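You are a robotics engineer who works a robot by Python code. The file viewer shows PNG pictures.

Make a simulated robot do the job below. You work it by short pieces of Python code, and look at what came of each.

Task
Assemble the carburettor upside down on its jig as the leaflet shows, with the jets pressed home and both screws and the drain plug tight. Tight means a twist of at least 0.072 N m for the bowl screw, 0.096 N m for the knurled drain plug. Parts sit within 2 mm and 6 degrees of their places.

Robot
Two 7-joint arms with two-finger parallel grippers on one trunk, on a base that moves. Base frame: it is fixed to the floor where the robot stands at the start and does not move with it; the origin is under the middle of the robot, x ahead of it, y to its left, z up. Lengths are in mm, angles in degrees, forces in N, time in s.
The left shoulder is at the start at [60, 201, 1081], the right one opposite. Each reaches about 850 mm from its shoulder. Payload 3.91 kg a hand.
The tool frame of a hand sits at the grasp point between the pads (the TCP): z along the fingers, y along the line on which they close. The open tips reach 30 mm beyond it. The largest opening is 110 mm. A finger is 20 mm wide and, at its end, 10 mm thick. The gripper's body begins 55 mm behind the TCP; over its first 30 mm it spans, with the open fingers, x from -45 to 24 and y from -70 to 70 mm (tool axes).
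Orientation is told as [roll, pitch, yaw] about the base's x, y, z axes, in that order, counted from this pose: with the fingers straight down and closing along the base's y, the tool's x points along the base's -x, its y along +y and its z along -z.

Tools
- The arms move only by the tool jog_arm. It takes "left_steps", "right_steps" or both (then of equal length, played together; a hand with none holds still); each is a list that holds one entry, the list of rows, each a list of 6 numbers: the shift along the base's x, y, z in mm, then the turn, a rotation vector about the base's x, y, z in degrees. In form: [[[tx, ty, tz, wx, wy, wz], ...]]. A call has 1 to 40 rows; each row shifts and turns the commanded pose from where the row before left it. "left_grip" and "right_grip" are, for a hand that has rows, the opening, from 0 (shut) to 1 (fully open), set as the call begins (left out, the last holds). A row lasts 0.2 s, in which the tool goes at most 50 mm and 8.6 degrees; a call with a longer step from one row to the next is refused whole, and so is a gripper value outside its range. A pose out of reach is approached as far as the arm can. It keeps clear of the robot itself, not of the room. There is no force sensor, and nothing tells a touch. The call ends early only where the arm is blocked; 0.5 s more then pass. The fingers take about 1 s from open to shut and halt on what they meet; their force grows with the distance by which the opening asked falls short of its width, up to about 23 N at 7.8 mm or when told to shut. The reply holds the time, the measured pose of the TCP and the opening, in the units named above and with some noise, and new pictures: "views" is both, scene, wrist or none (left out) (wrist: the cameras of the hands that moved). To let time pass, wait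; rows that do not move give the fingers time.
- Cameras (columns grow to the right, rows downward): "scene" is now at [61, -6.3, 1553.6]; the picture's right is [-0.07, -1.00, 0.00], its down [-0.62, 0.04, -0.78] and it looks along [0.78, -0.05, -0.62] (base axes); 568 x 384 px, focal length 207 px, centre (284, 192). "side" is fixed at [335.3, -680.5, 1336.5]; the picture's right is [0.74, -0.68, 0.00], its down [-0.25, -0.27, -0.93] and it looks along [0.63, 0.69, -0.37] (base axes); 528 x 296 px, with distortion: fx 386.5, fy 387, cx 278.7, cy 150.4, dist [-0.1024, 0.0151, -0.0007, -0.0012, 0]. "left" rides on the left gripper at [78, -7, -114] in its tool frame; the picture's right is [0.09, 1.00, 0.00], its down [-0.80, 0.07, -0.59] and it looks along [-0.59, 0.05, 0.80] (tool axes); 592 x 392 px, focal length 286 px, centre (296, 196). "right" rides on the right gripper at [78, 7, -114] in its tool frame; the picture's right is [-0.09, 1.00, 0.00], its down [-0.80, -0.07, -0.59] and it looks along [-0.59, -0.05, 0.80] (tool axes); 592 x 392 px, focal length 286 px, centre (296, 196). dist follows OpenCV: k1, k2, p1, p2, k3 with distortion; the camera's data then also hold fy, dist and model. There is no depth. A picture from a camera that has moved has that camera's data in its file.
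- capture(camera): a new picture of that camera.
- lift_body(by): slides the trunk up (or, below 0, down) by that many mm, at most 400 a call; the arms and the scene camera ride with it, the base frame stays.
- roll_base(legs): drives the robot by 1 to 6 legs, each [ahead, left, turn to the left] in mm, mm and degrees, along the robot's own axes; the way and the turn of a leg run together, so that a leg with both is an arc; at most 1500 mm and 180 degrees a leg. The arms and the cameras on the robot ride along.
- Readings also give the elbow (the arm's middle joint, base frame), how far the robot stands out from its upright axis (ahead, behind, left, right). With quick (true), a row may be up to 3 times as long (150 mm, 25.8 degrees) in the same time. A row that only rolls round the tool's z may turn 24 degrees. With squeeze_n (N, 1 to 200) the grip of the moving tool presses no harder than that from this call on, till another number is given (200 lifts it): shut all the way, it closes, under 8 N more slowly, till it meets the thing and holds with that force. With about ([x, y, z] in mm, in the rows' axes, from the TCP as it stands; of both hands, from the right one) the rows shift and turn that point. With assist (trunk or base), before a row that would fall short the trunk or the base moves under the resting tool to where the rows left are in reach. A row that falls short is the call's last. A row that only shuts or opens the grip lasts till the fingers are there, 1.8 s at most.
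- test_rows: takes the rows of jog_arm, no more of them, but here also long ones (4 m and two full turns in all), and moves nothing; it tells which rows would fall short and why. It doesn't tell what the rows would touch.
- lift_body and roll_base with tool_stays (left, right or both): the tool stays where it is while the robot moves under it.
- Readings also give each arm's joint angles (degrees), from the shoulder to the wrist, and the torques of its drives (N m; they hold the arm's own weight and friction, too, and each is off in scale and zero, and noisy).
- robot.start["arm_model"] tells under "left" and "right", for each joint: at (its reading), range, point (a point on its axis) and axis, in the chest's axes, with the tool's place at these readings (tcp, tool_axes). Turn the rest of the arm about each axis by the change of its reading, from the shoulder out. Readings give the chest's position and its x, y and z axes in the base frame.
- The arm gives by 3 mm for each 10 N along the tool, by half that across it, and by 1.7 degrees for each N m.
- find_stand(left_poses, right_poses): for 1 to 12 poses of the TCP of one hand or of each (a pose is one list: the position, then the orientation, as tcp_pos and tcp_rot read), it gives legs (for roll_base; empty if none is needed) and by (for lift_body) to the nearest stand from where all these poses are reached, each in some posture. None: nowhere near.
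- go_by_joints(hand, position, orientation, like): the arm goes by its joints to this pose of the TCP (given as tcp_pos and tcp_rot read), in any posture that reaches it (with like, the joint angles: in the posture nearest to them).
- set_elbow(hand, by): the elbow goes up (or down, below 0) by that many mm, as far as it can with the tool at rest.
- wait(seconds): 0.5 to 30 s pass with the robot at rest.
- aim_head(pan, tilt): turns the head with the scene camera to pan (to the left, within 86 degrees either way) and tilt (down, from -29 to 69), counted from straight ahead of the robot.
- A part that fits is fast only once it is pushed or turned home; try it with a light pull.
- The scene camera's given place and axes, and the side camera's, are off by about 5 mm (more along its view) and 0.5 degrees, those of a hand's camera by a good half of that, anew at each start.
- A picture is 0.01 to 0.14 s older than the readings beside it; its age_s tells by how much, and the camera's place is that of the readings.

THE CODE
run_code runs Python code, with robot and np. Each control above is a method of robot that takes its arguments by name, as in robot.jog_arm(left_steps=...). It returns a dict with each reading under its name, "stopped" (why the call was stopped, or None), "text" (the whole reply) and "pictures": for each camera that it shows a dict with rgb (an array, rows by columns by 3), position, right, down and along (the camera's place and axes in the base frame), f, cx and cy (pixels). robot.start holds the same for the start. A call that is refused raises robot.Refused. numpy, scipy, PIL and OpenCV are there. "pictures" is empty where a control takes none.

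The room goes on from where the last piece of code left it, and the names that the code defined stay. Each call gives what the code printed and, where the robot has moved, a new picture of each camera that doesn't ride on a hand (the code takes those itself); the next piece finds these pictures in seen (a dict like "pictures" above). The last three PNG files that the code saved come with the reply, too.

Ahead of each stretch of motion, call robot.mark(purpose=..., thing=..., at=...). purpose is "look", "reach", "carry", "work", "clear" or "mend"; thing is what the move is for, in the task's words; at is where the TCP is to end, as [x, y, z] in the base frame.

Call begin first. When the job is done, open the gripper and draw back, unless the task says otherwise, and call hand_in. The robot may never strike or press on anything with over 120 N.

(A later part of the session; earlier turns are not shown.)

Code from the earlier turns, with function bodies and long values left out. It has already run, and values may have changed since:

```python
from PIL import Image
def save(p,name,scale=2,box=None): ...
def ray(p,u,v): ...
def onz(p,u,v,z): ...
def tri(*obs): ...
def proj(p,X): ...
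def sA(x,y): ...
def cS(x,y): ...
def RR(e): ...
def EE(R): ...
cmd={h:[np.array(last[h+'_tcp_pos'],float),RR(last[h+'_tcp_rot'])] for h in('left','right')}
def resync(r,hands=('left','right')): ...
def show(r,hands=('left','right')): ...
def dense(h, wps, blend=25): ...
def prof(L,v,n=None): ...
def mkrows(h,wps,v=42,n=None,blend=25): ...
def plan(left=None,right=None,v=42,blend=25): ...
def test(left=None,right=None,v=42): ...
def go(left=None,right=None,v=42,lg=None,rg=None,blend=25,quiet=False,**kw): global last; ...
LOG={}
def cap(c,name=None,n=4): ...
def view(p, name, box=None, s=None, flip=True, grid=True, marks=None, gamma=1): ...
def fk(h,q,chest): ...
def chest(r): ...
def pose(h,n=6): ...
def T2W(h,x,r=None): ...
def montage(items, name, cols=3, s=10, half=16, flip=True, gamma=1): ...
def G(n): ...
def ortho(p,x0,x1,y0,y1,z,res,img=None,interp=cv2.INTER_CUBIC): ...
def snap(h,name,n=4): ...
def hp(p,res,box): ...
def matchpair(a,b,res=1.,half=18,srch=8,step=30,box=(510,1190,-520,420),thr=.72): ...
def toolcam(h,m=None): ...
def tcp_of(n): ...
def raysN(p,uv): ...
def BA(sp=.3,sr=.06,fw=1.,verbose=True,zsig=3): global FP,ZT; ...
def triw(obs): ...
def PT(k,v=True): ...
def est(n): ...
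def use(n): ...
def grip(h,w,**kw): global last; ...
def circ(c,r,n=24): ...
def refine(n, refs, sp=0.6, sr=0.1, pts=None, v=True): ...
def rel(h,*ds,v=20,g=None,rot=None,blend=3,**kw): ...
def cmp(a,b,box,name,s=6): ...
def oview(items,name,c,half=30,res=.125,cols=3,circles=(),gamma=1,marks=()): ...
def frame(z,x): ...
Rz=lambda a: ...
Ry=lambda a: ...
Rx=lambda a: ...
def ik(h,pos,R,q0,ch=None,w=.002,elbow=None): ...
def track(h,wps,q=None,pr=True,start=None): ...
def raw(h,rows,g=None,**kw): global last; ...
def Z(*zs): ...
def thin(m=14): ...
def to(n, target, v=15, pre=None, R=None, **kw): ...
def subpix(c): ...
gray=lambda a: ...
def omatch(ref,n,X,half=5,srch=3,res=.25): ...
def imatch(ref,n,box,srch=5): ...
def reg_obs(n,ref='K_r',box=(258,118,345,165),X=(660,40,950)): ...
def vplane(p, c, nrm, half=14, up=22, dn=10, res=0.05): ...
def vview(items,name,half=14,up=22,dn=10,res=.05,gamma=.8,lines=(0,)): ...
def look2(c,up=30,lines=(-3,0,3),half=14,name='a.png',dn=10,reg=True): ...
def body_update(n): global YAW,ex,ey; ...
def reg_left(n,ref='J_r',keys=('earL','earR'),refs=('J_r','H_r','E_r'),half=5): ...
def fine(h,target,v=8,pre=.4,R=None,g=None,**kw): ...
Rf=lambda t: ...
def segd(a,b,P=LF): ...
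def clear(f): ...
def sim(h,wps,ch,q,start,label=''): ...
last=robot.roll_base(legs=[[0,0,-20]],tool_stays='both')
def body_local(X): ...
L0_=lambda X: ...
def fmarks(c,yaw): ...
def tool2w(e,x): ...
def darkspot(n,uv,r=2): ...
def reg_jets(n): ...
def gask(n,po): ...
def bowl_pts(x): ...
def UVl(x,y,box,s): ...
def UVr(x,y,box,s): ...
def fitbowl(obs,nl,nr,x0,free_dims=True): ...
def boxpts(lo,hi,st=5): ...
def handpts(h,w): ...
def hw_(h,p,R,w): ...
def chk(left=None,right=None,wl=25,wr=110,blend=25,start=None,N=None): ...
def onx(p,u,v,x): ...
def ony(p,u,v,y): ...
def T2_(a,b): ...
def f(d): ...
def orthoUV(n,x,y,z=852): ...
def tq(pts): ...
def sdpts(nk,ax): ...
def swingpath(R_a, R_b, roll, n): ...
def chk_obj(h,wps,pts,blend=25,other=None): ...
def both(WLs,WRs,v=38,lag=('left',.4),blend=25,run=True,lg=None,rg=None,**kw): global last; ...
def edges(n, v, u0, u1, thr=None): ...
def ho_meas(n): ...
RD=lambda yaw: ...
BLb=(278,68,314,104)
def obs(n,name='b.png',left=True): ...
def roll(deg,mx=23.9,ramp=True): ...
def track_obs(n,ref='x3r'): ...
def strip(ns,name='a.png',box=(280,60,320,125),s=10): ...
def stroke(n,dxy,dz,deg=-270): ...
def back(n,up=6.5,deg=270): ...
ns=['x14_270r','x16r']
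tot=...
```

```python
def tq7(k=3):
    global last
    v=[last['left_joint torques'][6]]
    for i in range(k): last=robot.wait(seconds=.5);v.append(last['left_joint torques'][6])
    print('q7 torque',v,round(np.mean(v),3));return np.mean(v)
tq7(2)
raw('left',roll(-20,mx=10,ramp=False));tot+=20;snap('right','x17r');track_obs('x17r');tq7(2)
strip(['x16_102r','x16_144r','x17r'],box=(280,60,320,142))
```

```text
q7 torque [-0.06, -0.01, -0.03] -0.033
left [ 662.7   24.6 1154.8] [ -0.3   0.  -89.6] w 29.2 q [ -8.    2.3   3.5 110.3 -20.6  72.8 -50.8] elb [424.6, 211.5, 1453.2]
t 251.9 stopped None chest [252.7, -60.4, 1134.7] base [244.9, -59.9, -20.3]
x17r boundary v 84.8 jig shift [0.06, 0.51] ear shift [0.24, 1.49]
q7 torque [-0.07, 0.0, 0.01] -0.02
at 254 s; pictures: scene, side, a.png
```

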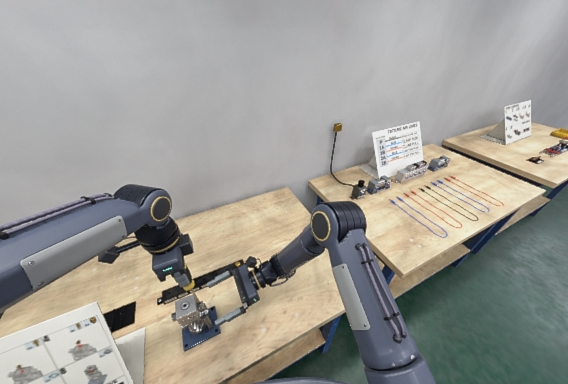

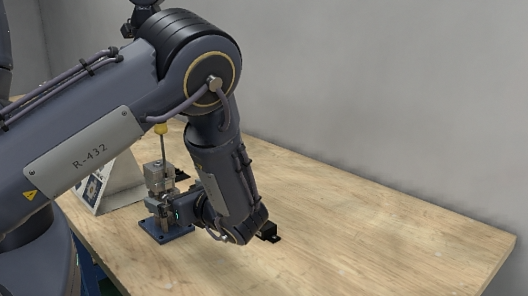

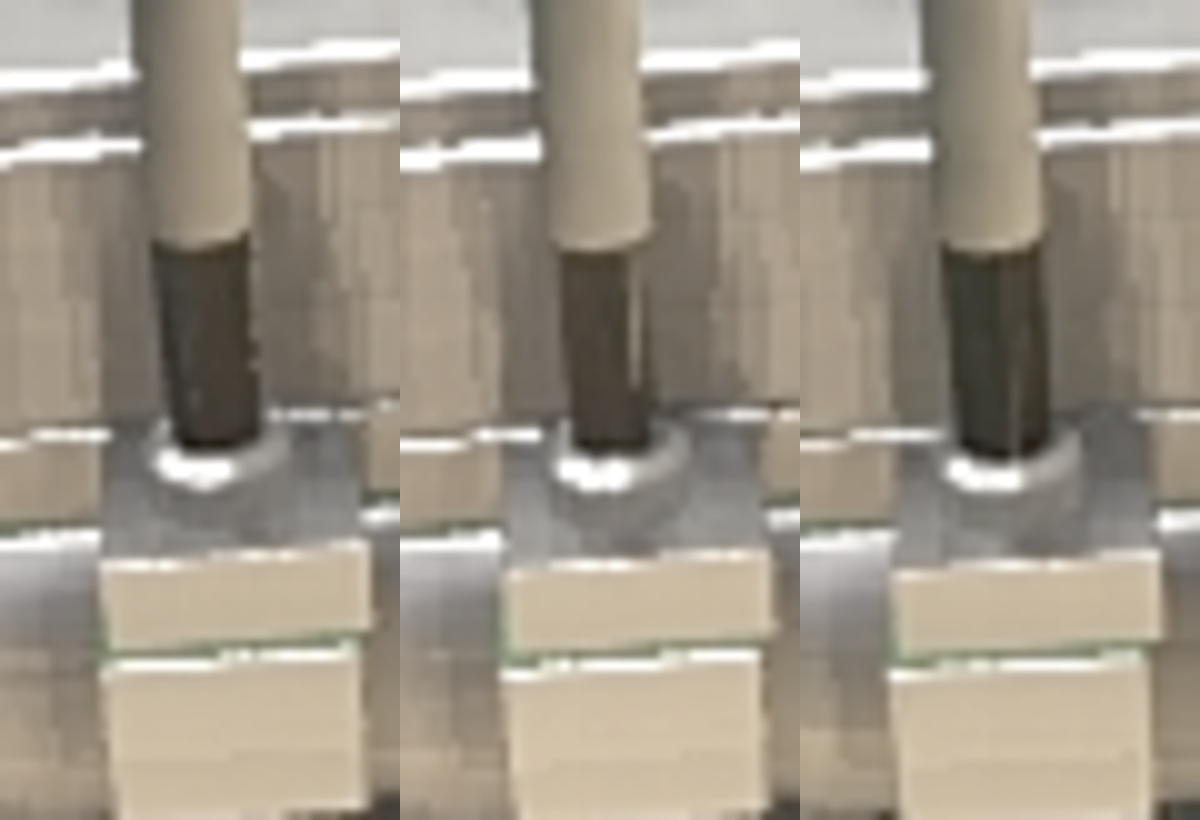

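```python
ns=['x17r']
for i in range(2):
    raw('left',roll(-24,mx=12,ramp=False));tot+=24;n=f'x18_{tot}r';snap('right',n);ns.append(n);track_obs(n);m=tq7(1);print(tot,last['left_joint torques'])
    if m<-.1: break
strip(ns,box=(280,60,320,142))
```

```text
left [ 661.6   24.5 1155. ] [  -0.3   -0.4 -113.7] w 29.2 q [ -7.3   2.4   4.  110.2 -20.5  72.8 -75.2] elb [429.9, 213.3, 1455.2]
t 256.7 stopped None chest [252.9, -60.6, 1134.7] base [244.9, -59.9, -20.3]
x18_188r boundary v 85.23 jig shift [-0.08, 0.66] ear shift [0.4, 1.97]
q7 torque [-0.04, 0.04] 0.0
188 [-1.42, -2.64, 0.98, -6.29, -0.15, -0.1, 0.04]
left [ 661.1   24.2 1155. ] [   0.     0.  -137.9] w 29.2 q [ -6.9   2.3   4.7 110.3 -20.8  72.7 -99. ] elb [430.6, 211.4, 1452.9]
t 258.2 stopped None chest [252.5, -58.8, 1135.1] base [244.9, -59.9, -20.3]
x18_212r boundary v 85.45 jig shift [0.15, 0.72] ear shift [0.85, 2.1]
q7 torque [-0.03, 0.14] 0.055
212 [-1.51, -2.87, 1.14, -6.31, -0.13, -0.46, 0.14]
at 259 s; pictures: scene, side, a.png
```

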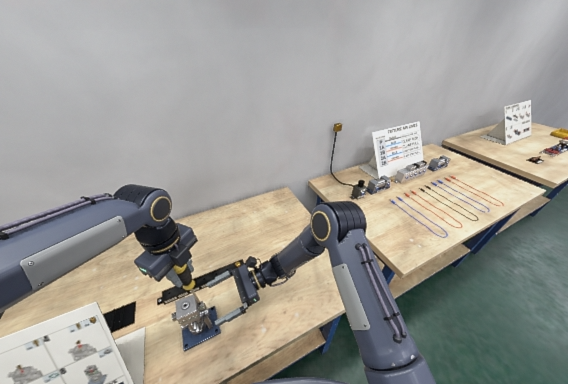

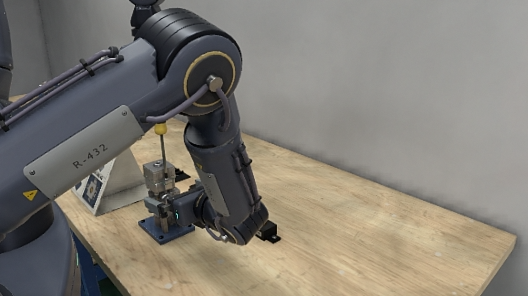

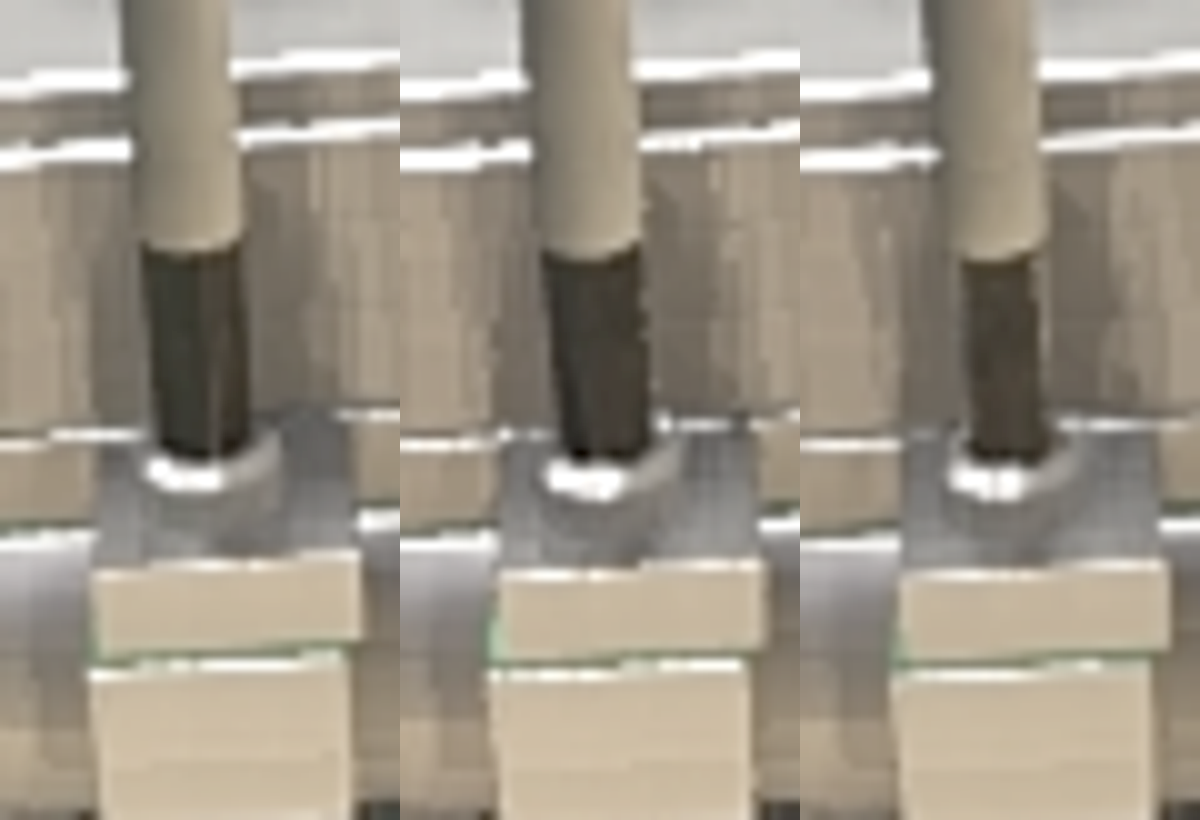

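```python
ns=['x18_212r'];V=[]
for i in range(7):
    r=robot.jog_arm(left_steps=[[[0,0,-.6 if i==0 else 0,0,0,-4.],[0,0,0,0,0,-4.]]]);last=r;tot+=8
    cmd['left']=[cmd['left'][0]+[0,0,-.6 if i==0 else 0],Rz(-8)@cmd['left'][1]]
    V.append(r['left_joint torques'][6]);print(tot,r['t'],r['left_joint angles'][6],r['left_tcp_rot'],r['left_joint torques'][6],r['left_gripper_width'])
    if i in(2,6) or V[-1]<-.16: n=f'x19_{tot}r';snap('right',n);ns.append(n);track_obs(n)
    if V[-1]<-.16: break
snap('left','x19l');print(np.mean(V))
strip(ns,box=(250,25,350,142),s=5);strip(ns,'b.png',box=(280,60,320,142));view(G('x19l'),'c.png',box=(240,50,360,240),s=5)
```

```text
220 261.8 -107.0 [0.1, -0.1, -145.8] -0.13 29.0
228 262.6 -114.9 [0.5, 0.1, -153.6] -0.16 29.0
236 263.4 -123.1 [0.4, -0.2, -161.7] -0.07 29.0
x19_236r boundary v 86.68 jig shift [0.05, 1.21] ear shift [1.01, 3.49]
244 264.7 -131.2 [0.6, 0.1, -169.7] 0.03 29.1
252 265.5 -138.8 [0.4, 0.3, -177.6] -0.02 29.2
260 266.1 -146.6 [0.3, 0.4, 174.5] -0.08 29.1
268 266.9 -154.9 [0.3, 0.4, 166.4] -0.14 29.1
x19_268r boundary v 86.13 jig shift [0.05, 1.01] ear shift [0.7, 3.16]
-0.08142857142857143
at 267 s; pictures: scene, side, a.png, b.png, c.png
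```

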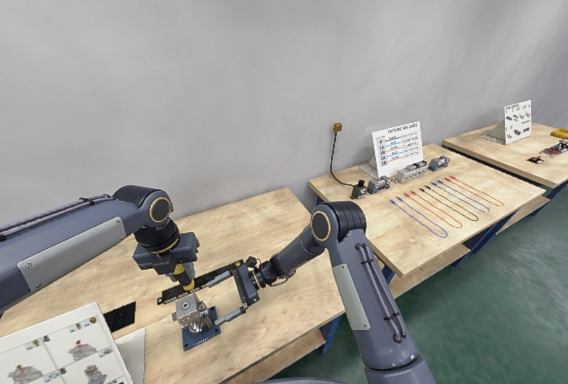

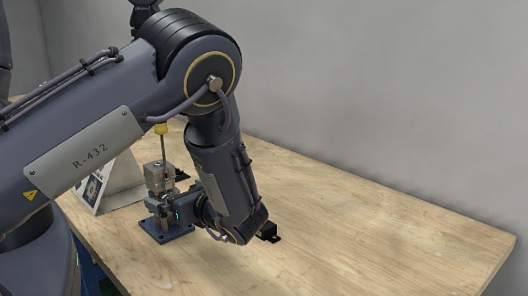

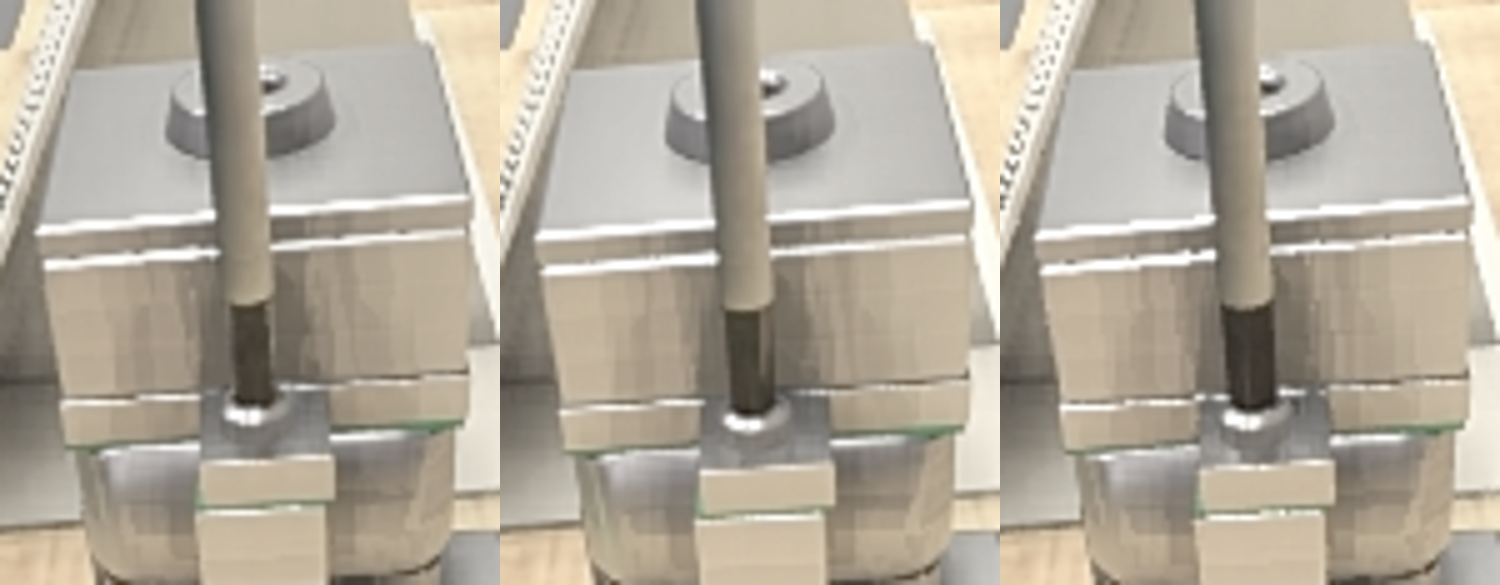

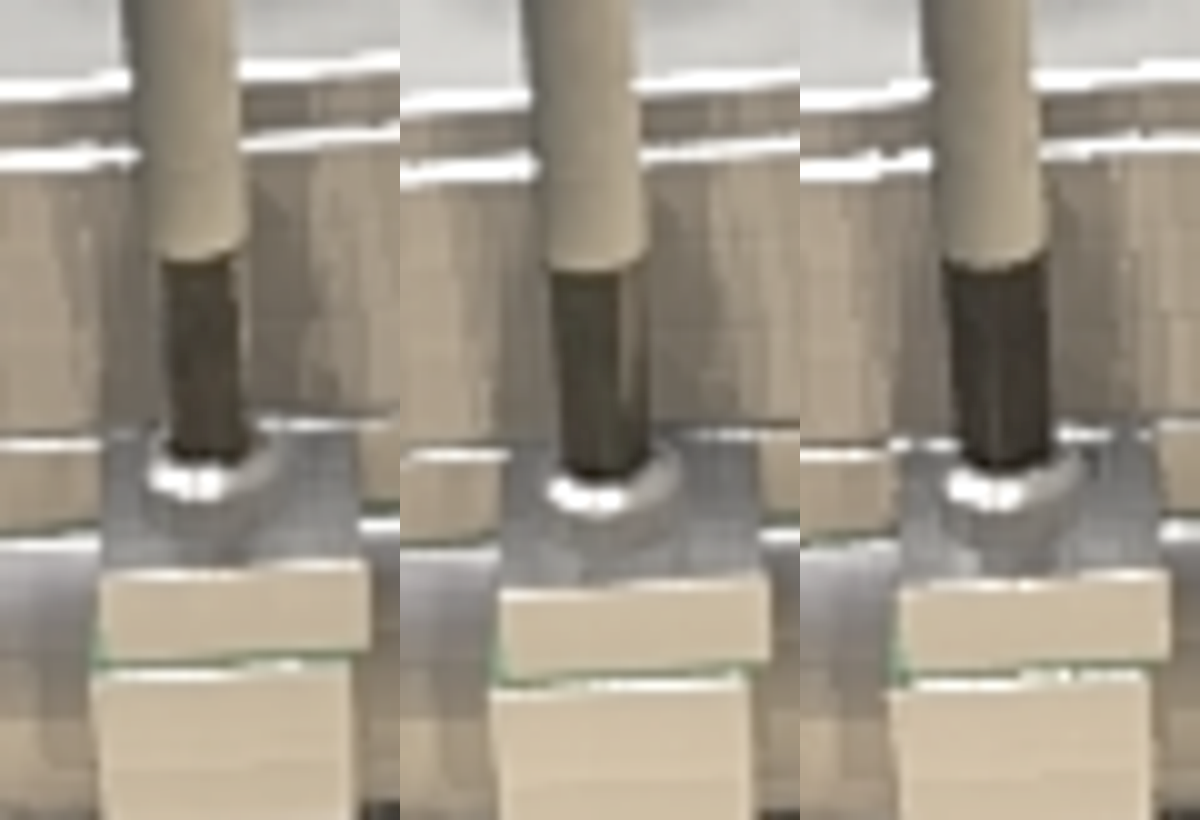

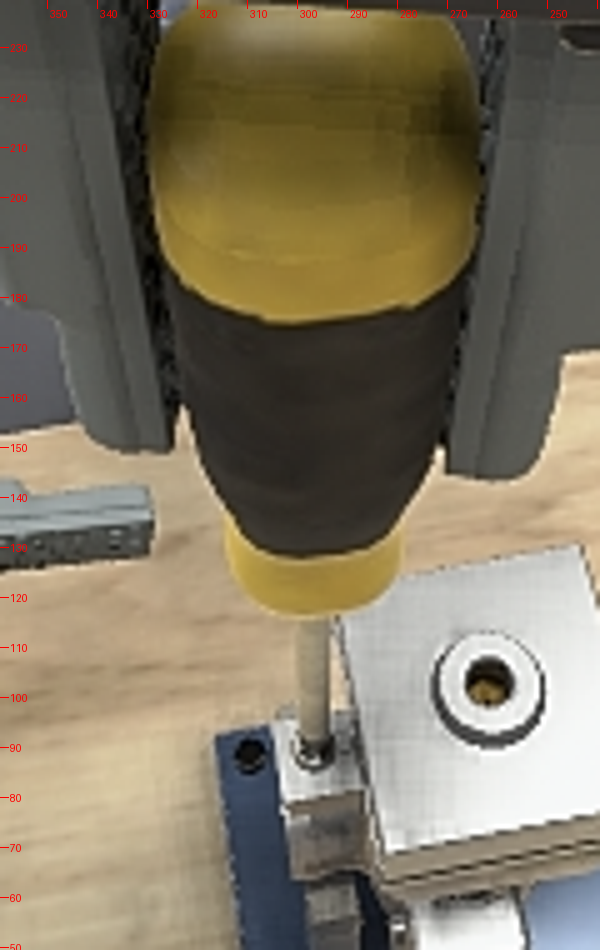

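```python
robot.mark(purpose="clear",thing="bowl screw",at=[663,26,1163])
raw('left',[[0,0,1.5,0,0,1.5]]+Z(2.5,3,2.5))
snap('right','x20r');snap('left','x20l');track_obs('x20r')
strip(['x2r','x15r','x20r'],box=(280,80,320,135),s=14);view(G('x20l'),'c.png',box=BLb,s=20,gamma=1.5)
strip(['x1r','x20r'],'b.png',box=(250,25,360,190),s=6)
```

```text
left [ 661.8   24.5 1162.7] [  0.3  -0.2 167.6] w 29.0 q [  -5.6    1.9    6.3  109.3  -20.3   74.1 -153.8] elb [429.0, 211.7, 1453.1]
t 268.0 stopped None chest [253.0, -58.8, 1135.1] base [244.9, -59.9, -20.3]
x20r boundary v 71.99 jig shift [-0.53, 0.48] ear shift [0.12, 0.81]
at 269 s; pictures: scene, side, a.png, c.png, b.png
```

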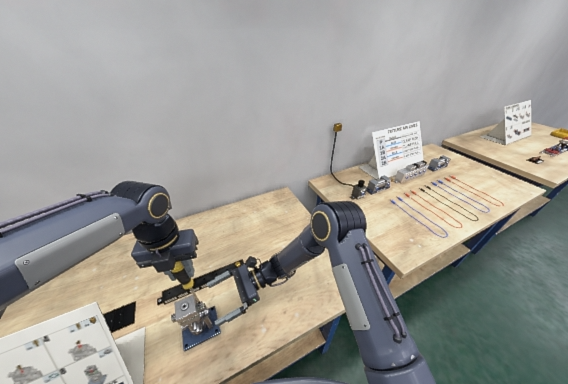

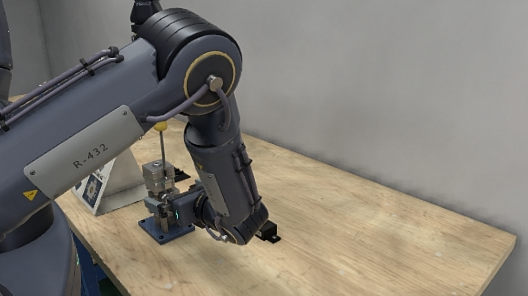

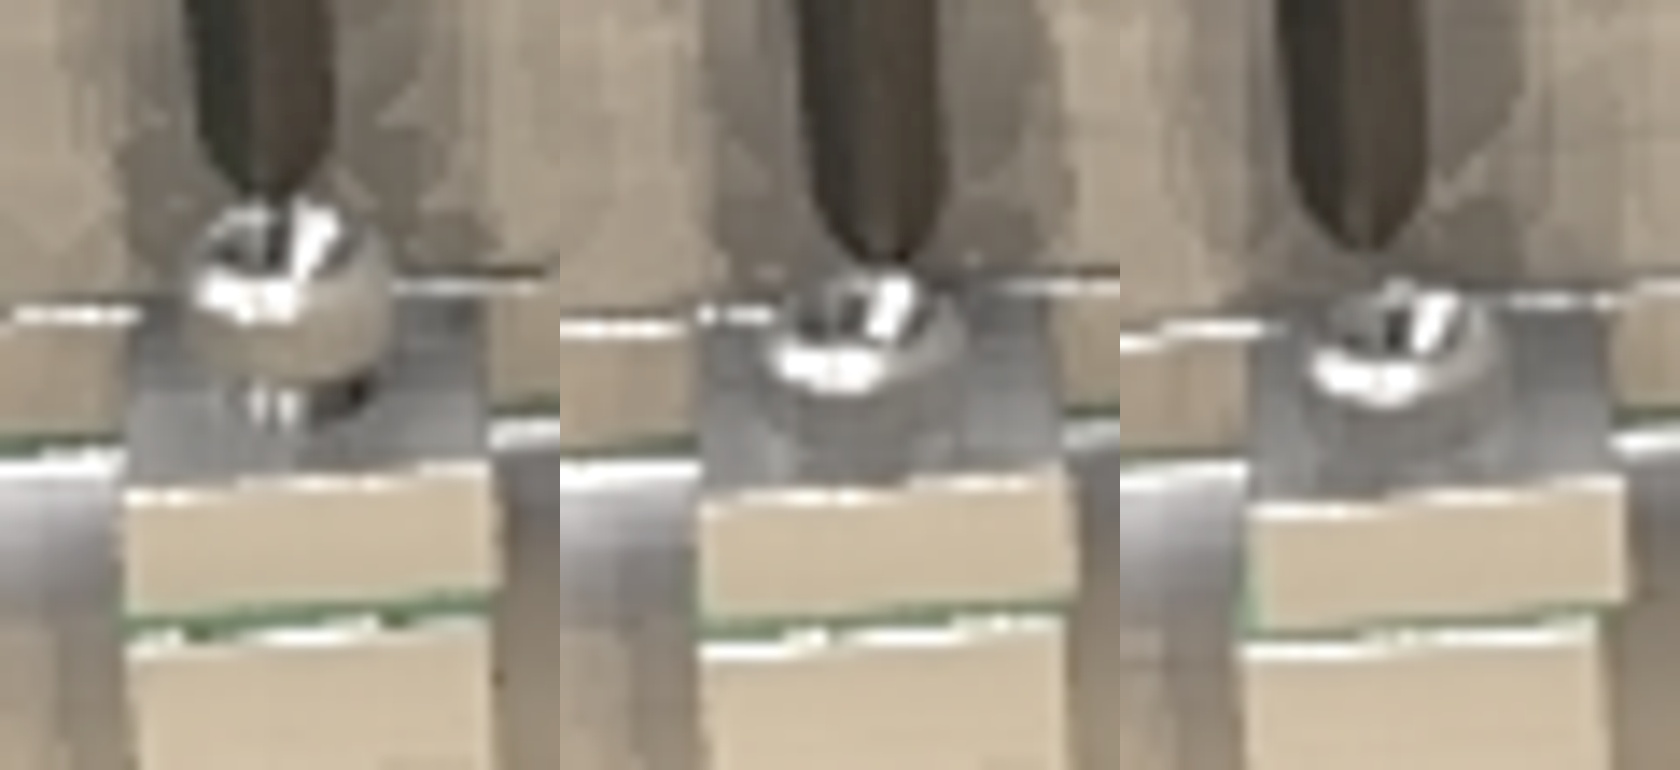

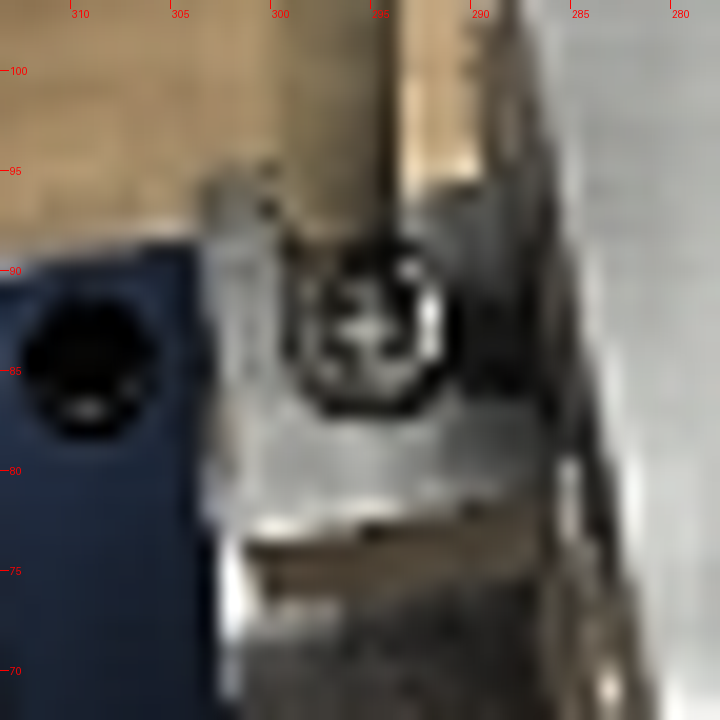

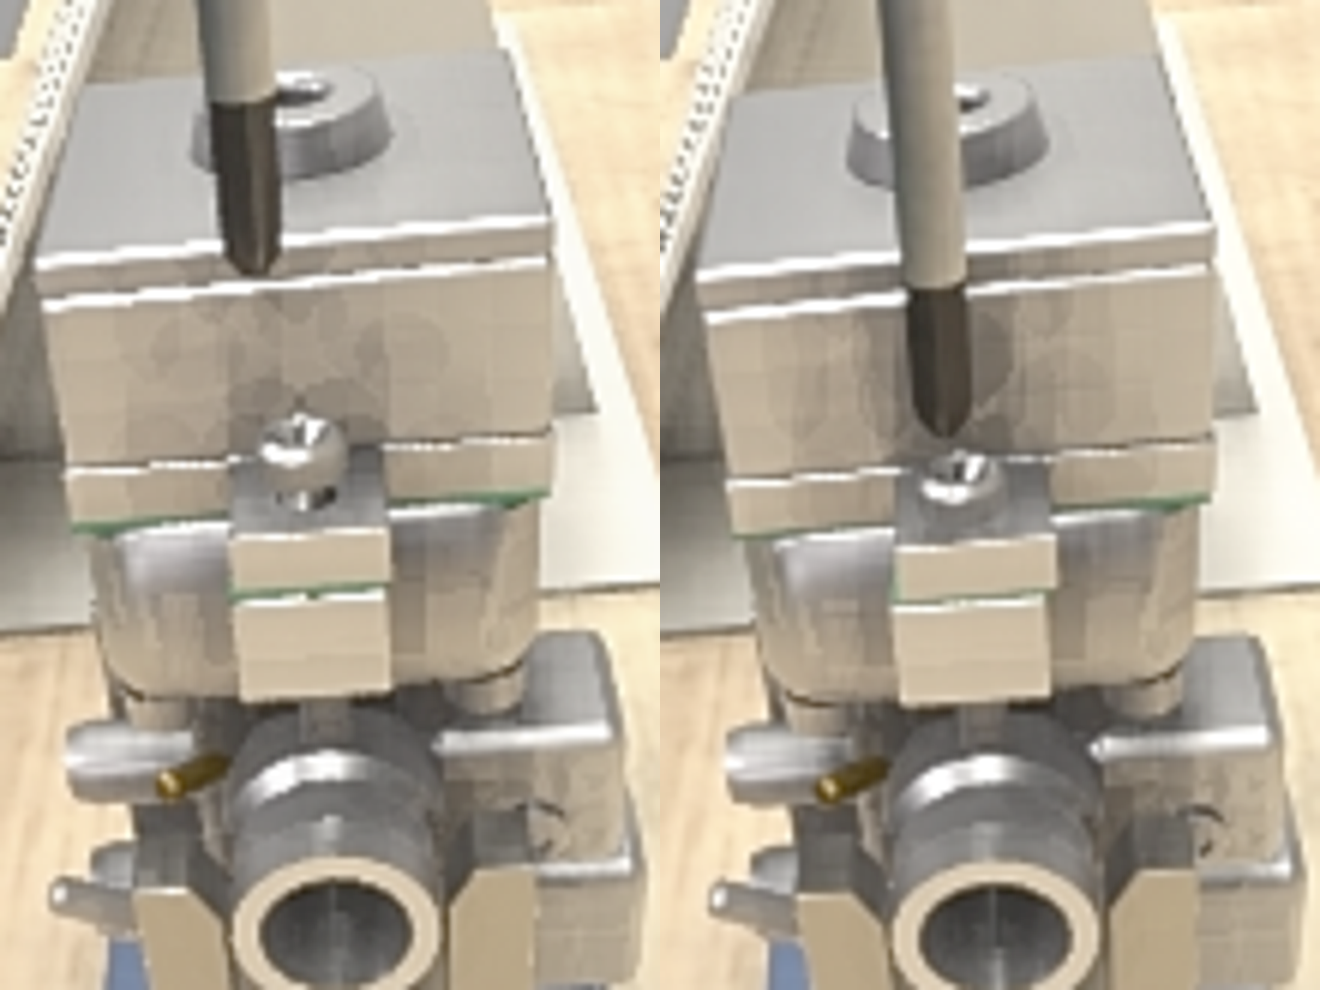

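```python
print(cmd['left'][0],EE(cmd['left'][1]))
c0=cmd['left'][0];tg=np.array([661.6,95.3,1169.]);yaw_now=EE(cmd['left'][1])[2]-360;need=74-yaw_now;print(need)
up=1192-c0[2];d=tg-c0
rows=[[0,0,up*.3,0,0,4],[0,0,up*.45,0,0,8],[d[0]*.1,d[1]*.08,up*.25,0,0,8],[d[0]*.25,d[1]*.25,0,0,0,8],[d[0]*.3,d[1]*.32,0,0,0,8],[d[0]*.25,d[1]*.25,0,0,0,8],[d[0]*.1,d[1]*.1,0,0,0,8]]
rest=need-52-16;rows+=roll(rest,ramp=False)+[[0,0,-9,0,0,8],[0,0,-9,0,0,6],[0,0,-5,0,0,2]]
print(robot.test_rows(left_steps=[rows])['text'])
robot.mark(purpose="work",thing="bowl screw",at=[661.6,95.3,1157])
raw('left',rows)
snap('left','y1l');snap('right','y1r');print(cmd['left'][0])
view(G('y1l'),'a.png',box=(266,56,326,116),s=14,gamma=1.5);view(G('y1r'),'b.png',box=(250,0,350,80),s=10,flip=False)
```

```text
[ 663.4   26.  1162.7] [  0.    0.  167.5]
266.5
every row is in reach
left [ 660.8   95.3 1169.3] [ 0.2  0.1 74. ] w 29.0 q [ 11.4  -5.2  11.2 110.6 -19.6  75.3  99.1] elb [385.3, 224.1, 1452.5]
t 273.8 stopped None chest [253.0, -58.6, 1135.1] base [244.9, -59.9, -20.3]
[ 661.6   95.3 1169. ]
at 274 s; pictures: scene, side, a.png, b.png
```

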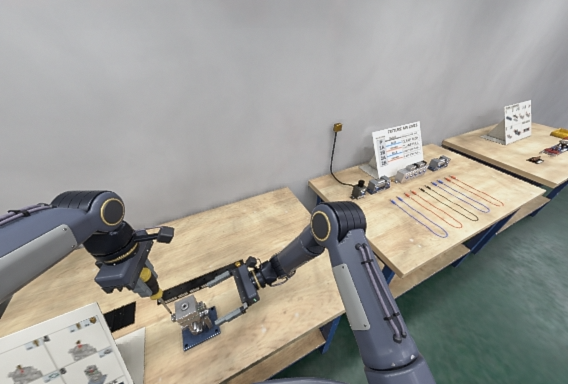

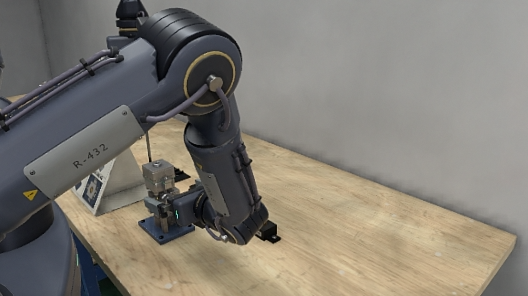

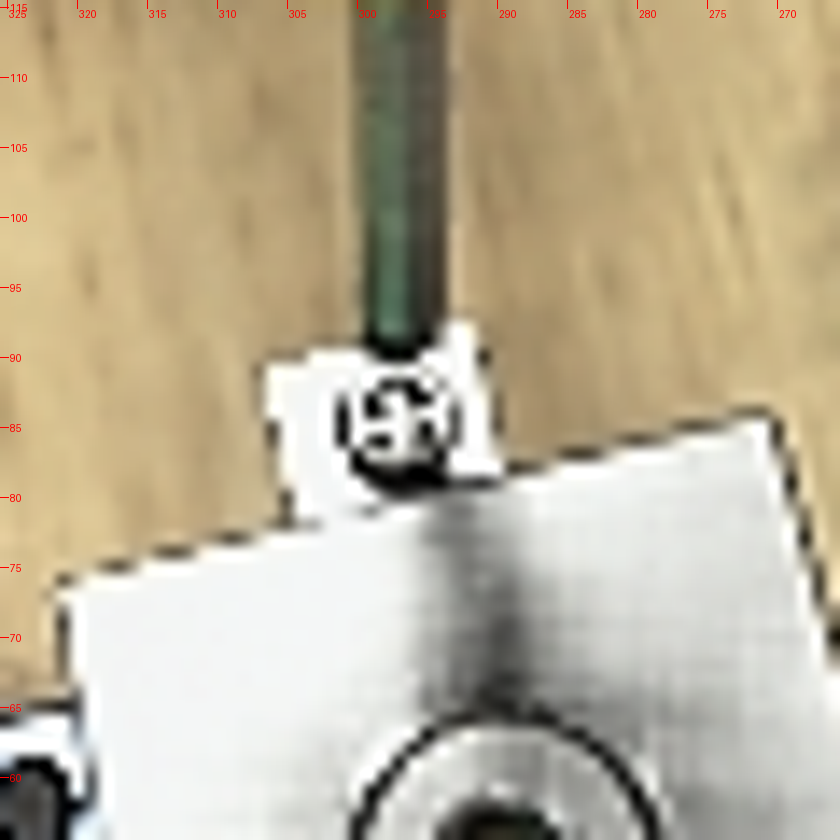

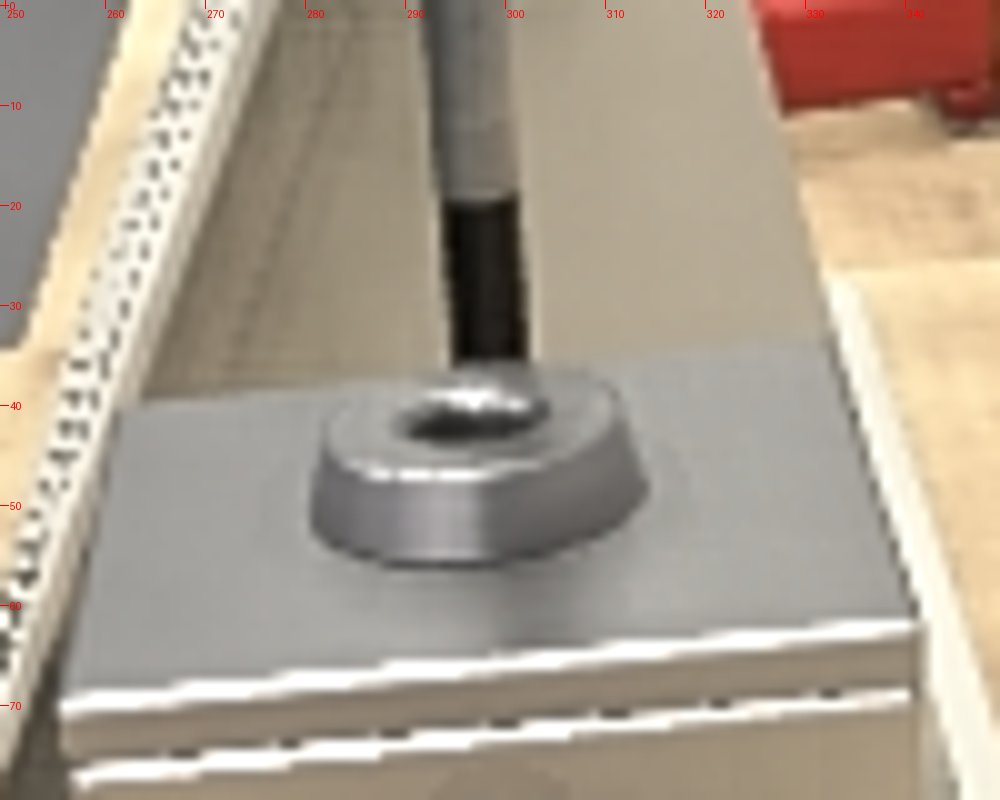

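```python
rel('left',[-.9,-1.5,-3],[0,0,-2.7],v=3)
snap('left','y2l');snap('right','y2r')
def lstrip(ns,name='a.png',box=(283,74,311,102),s=18,g=1.3):
    M=np.hstack([np.array(Image.fromarray(LOG[n]['rgb']).crop(box).resize(((box[2]-box[0])*s,(box[3]-box[1])*s),Image.BICUBIC).rotate(180)) for n in ns]);Image.fromarray((255*(M/255.)**g).astype(np.uint8)).save(name)
lstrip(['x2l','y1l','y2l']);view(G('y2l'),'b.png',box=BLb,s=20,gamma=1.3,marks=[(296.7,89.6)])
def shaft(n):
    u=edges(n,8,(288,296),(297,305));a=LOG[n]['rgb'].astype(float).mean(2);uc=int(round(np.mean(u)+1));col=a[10:36,uc-2:uc+3].mean(1);g=col[2:]-col[:-2];i=g[1:-1].argmin()+1
    d,s=imatch('y1r',n,(258,56,335,80));print(n,'shaft u',round(np.mean(u),2),'boundary v',round(11+i+.5*(g[i-1]-g[i+1])/(g[i-1]-2*g[i]+g[i+1]),2),round(g[i]),'lid shift',np.round(d,2).tolist())
shaft('y1r');shaft('y2r')
```

```text
left [ 660.    93.6 1162.5] [ 0.2  0.1 73.9] w 29.0 q [ 11.4  -4.9  11.2 111.5 -19.8  74.2  99.4] elb [390.8, 223.3, 1452.6]
t 274.9 stopped None chest [253.0, -58.6, 1135.0] base [244.9, -59.9, -20.3]
 err [-0.7 -0.2 -0.8]
y1r shaft u 296.32 boundary v 19.85 -85 lid shift [0.02, 0.0]
y2r shaft u 295.19 boundary v 29.76 -74 lid shift [0.19, 0.01]
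at 275 s; pictures: scene, side, a.png, b.png
```

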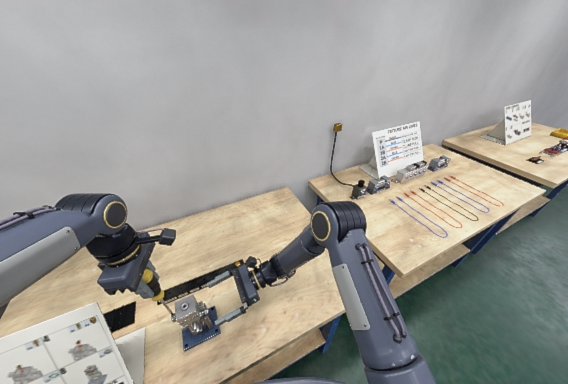

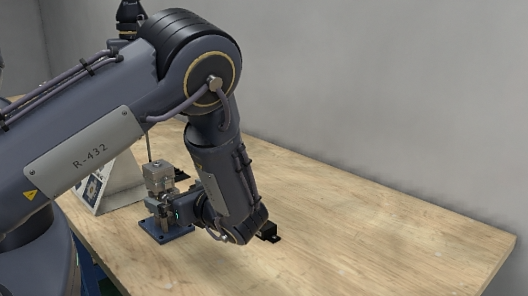

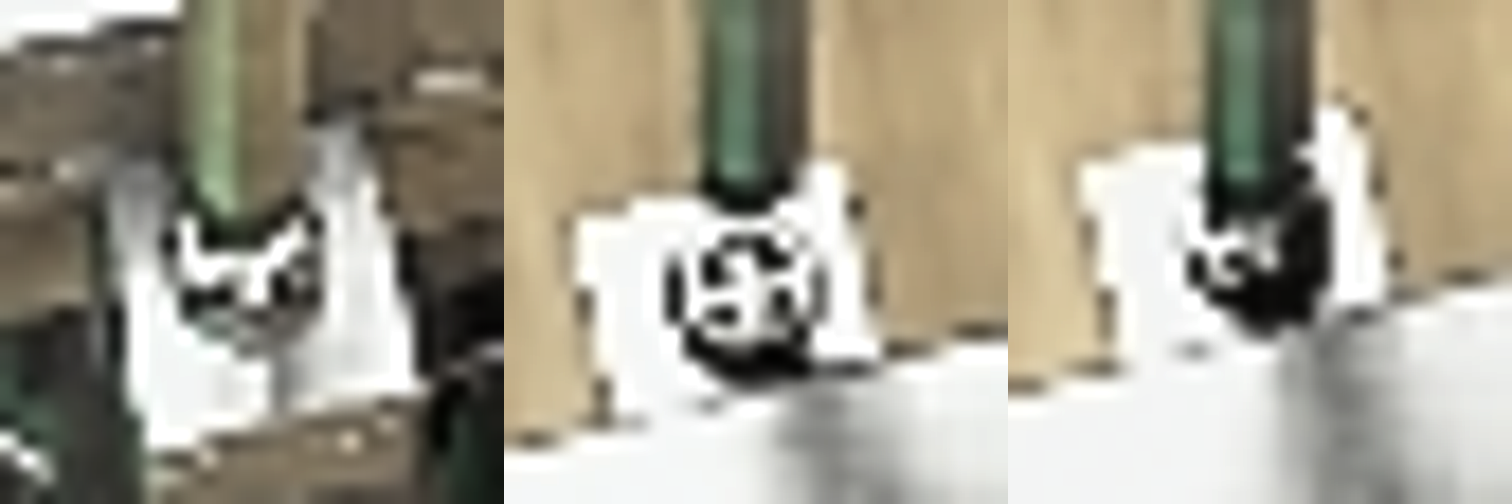

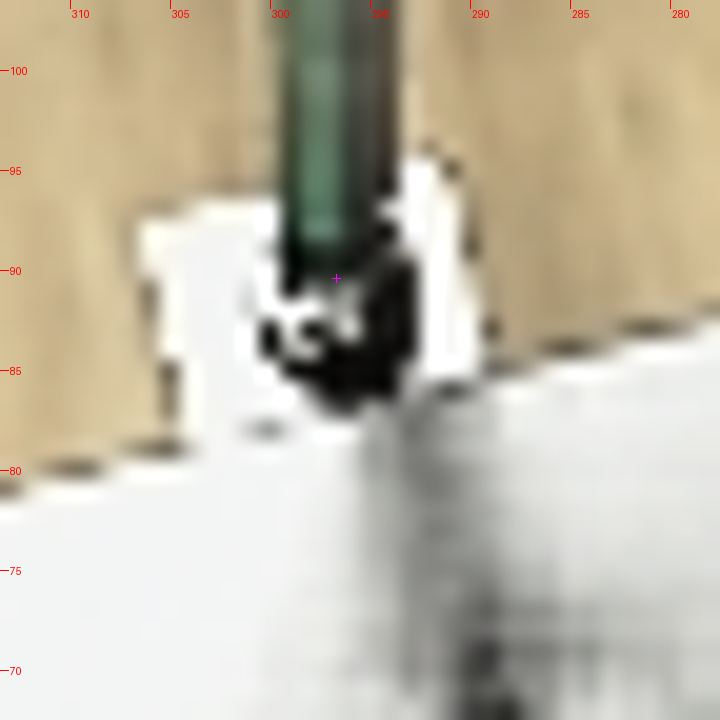

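```python
raw('left',[[-.2,-.9,-1.2,0,0,0]]+Z(-2.3,-2,-1))
snap('left','y3l');snap('right','y3r');print(last['left_joint torques'],cmd['left'][0])
lstrip(['x3l','y2l','y3l']);strip(['y2r','y3r'],'b.png',box=(275,5,320,60),s=14);shaft('y3r')
```

```text
left [ 659.7   92.  1159.4] [ 0.1 -0.2 73.9] w 29.0 q [ 11.4  -4.7  11.3 112.3 -20.2  73.2 100. ] elb [387.2, 222.8, 1454.1]
t 275.8 stopped None chest [252.8, -58.6, 1135.2] base [244.9, -59.9, -20.3]
[-1.62, -2.35, 1.33, -5.9, 0.2, -0.13, 0.13] [ 660.5   92.9 1156.8]
y3r shaft u 295.05 boundary v 17.95 -12 lid shift [-1.71, -0.02]
at 277 s; pictures: scene, side, a.png, b.png
```

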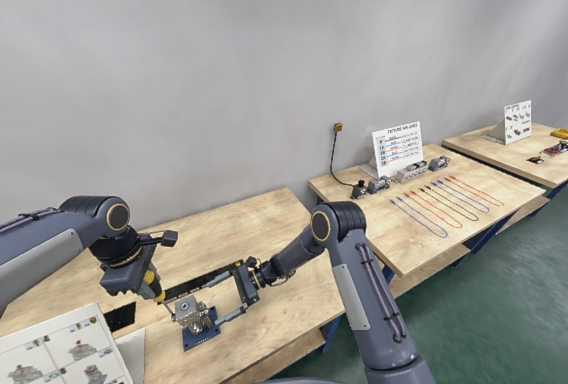

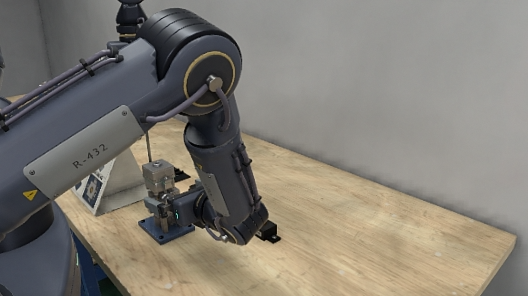

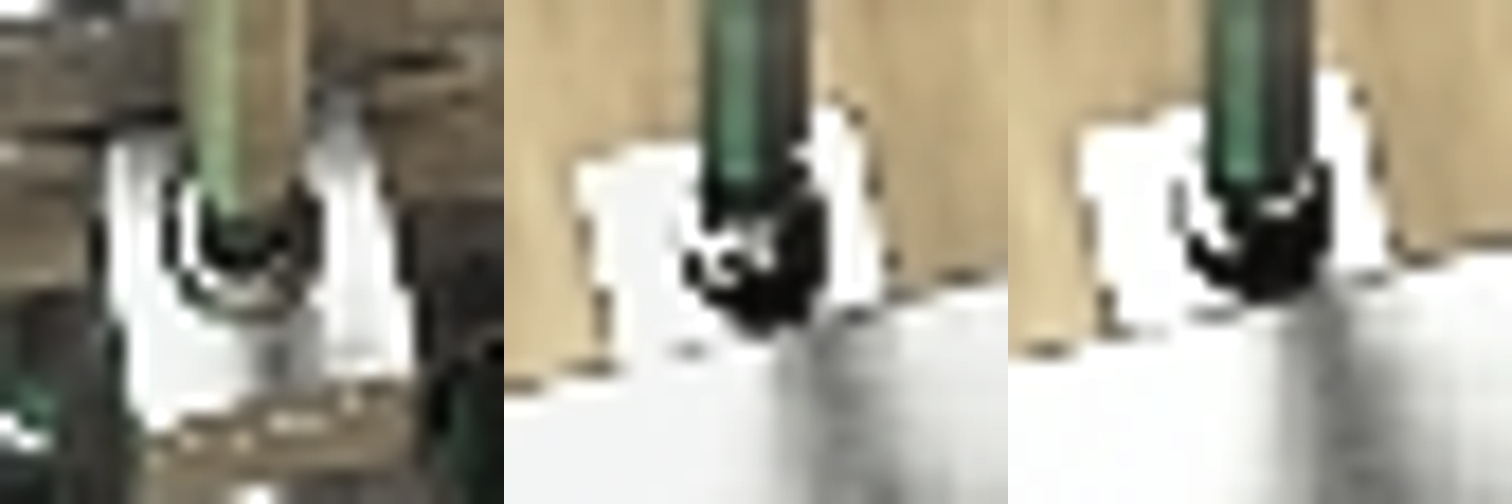

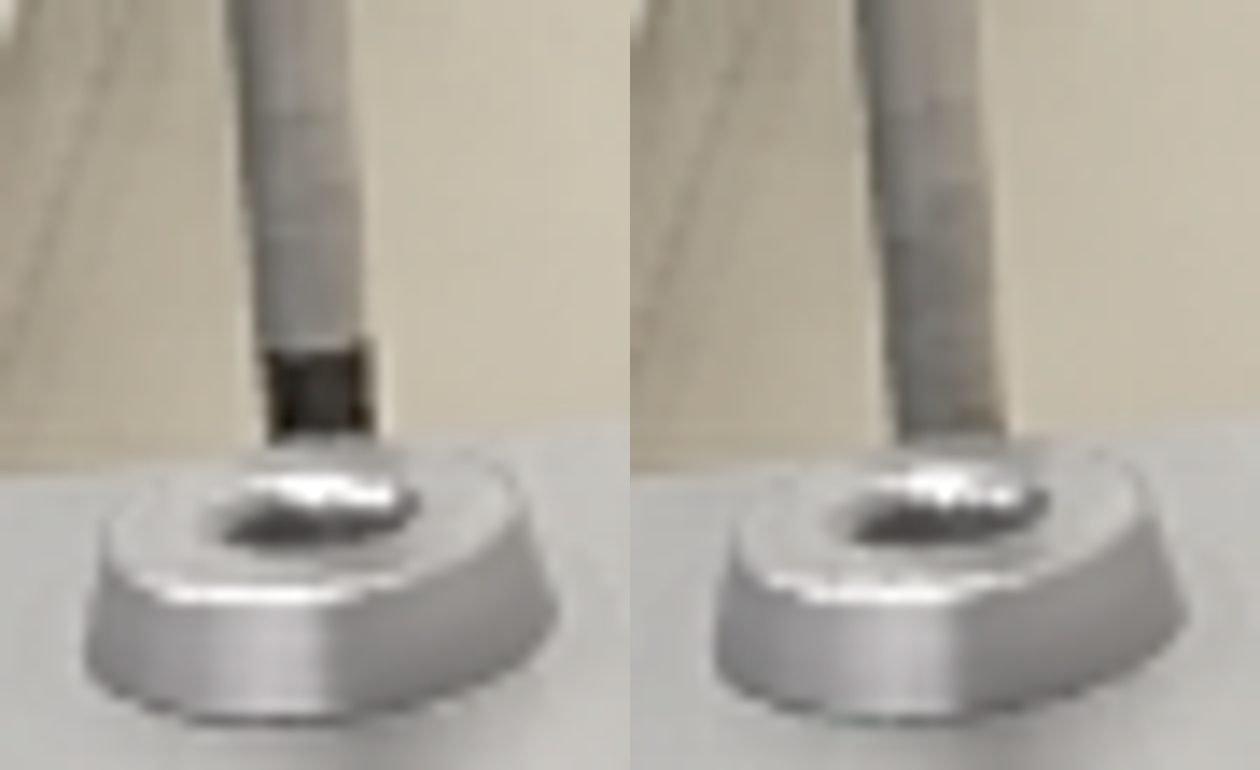

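```python
raw('left',roll(-248));print(last['left_joint torques'])
snap('left','y4l');snap('right','y4r')
raw('left',Z(4.6,2.6)+roll(270));print(last['left_joint torques'],cmd['left'][0])
snap('left','y5l');snap('right','y5r');shaft('y5r')
lstrip(['y2l','y4l','y5l']);view(G('y5l'),'b.png',box=BLb,s=20,gamma=1.3,marks=[(296.7,90.4)])
```

```text
left [ 660.    92.3 1158.9] [  -0.7    0.3 -173.7] w 29.0 q [  -0.6   -4.4    0.4  112.4  -21.8   73.7 -145.9] elb [393.2, 225.7, 1453.8]
t 281.6 stopped None chest [252.9, -58.4, 1135.1] base [244.9, -59.9, -20.3]
[-2.23, -2.17, 1.6, -5.85, 0.76, -0.4, 0.08]
left [ 660.1   93.3 1163.4] [ 0.2  0.1 96.1] w 29.0 q [ 10.9  -5.   10.9 111.6 -19.8  74.3 121.8] elb [386.9, 223.4, 1452.7]
t 285.8 stopped None chest [253.0, -58.6, 1135.0] base [244.9, -59.9, -20.3]
[-1.3, -3.3, 1.5, -8.74, 0.04, -0.17, 0.09] [ 660.5   92.9 1164. ]
y5r shaft u 292.9 boundary v 30.31 -70 lid shift [-2.75, -0.04]
at 287 s; pictures: scene, side, a.png, b.png
```

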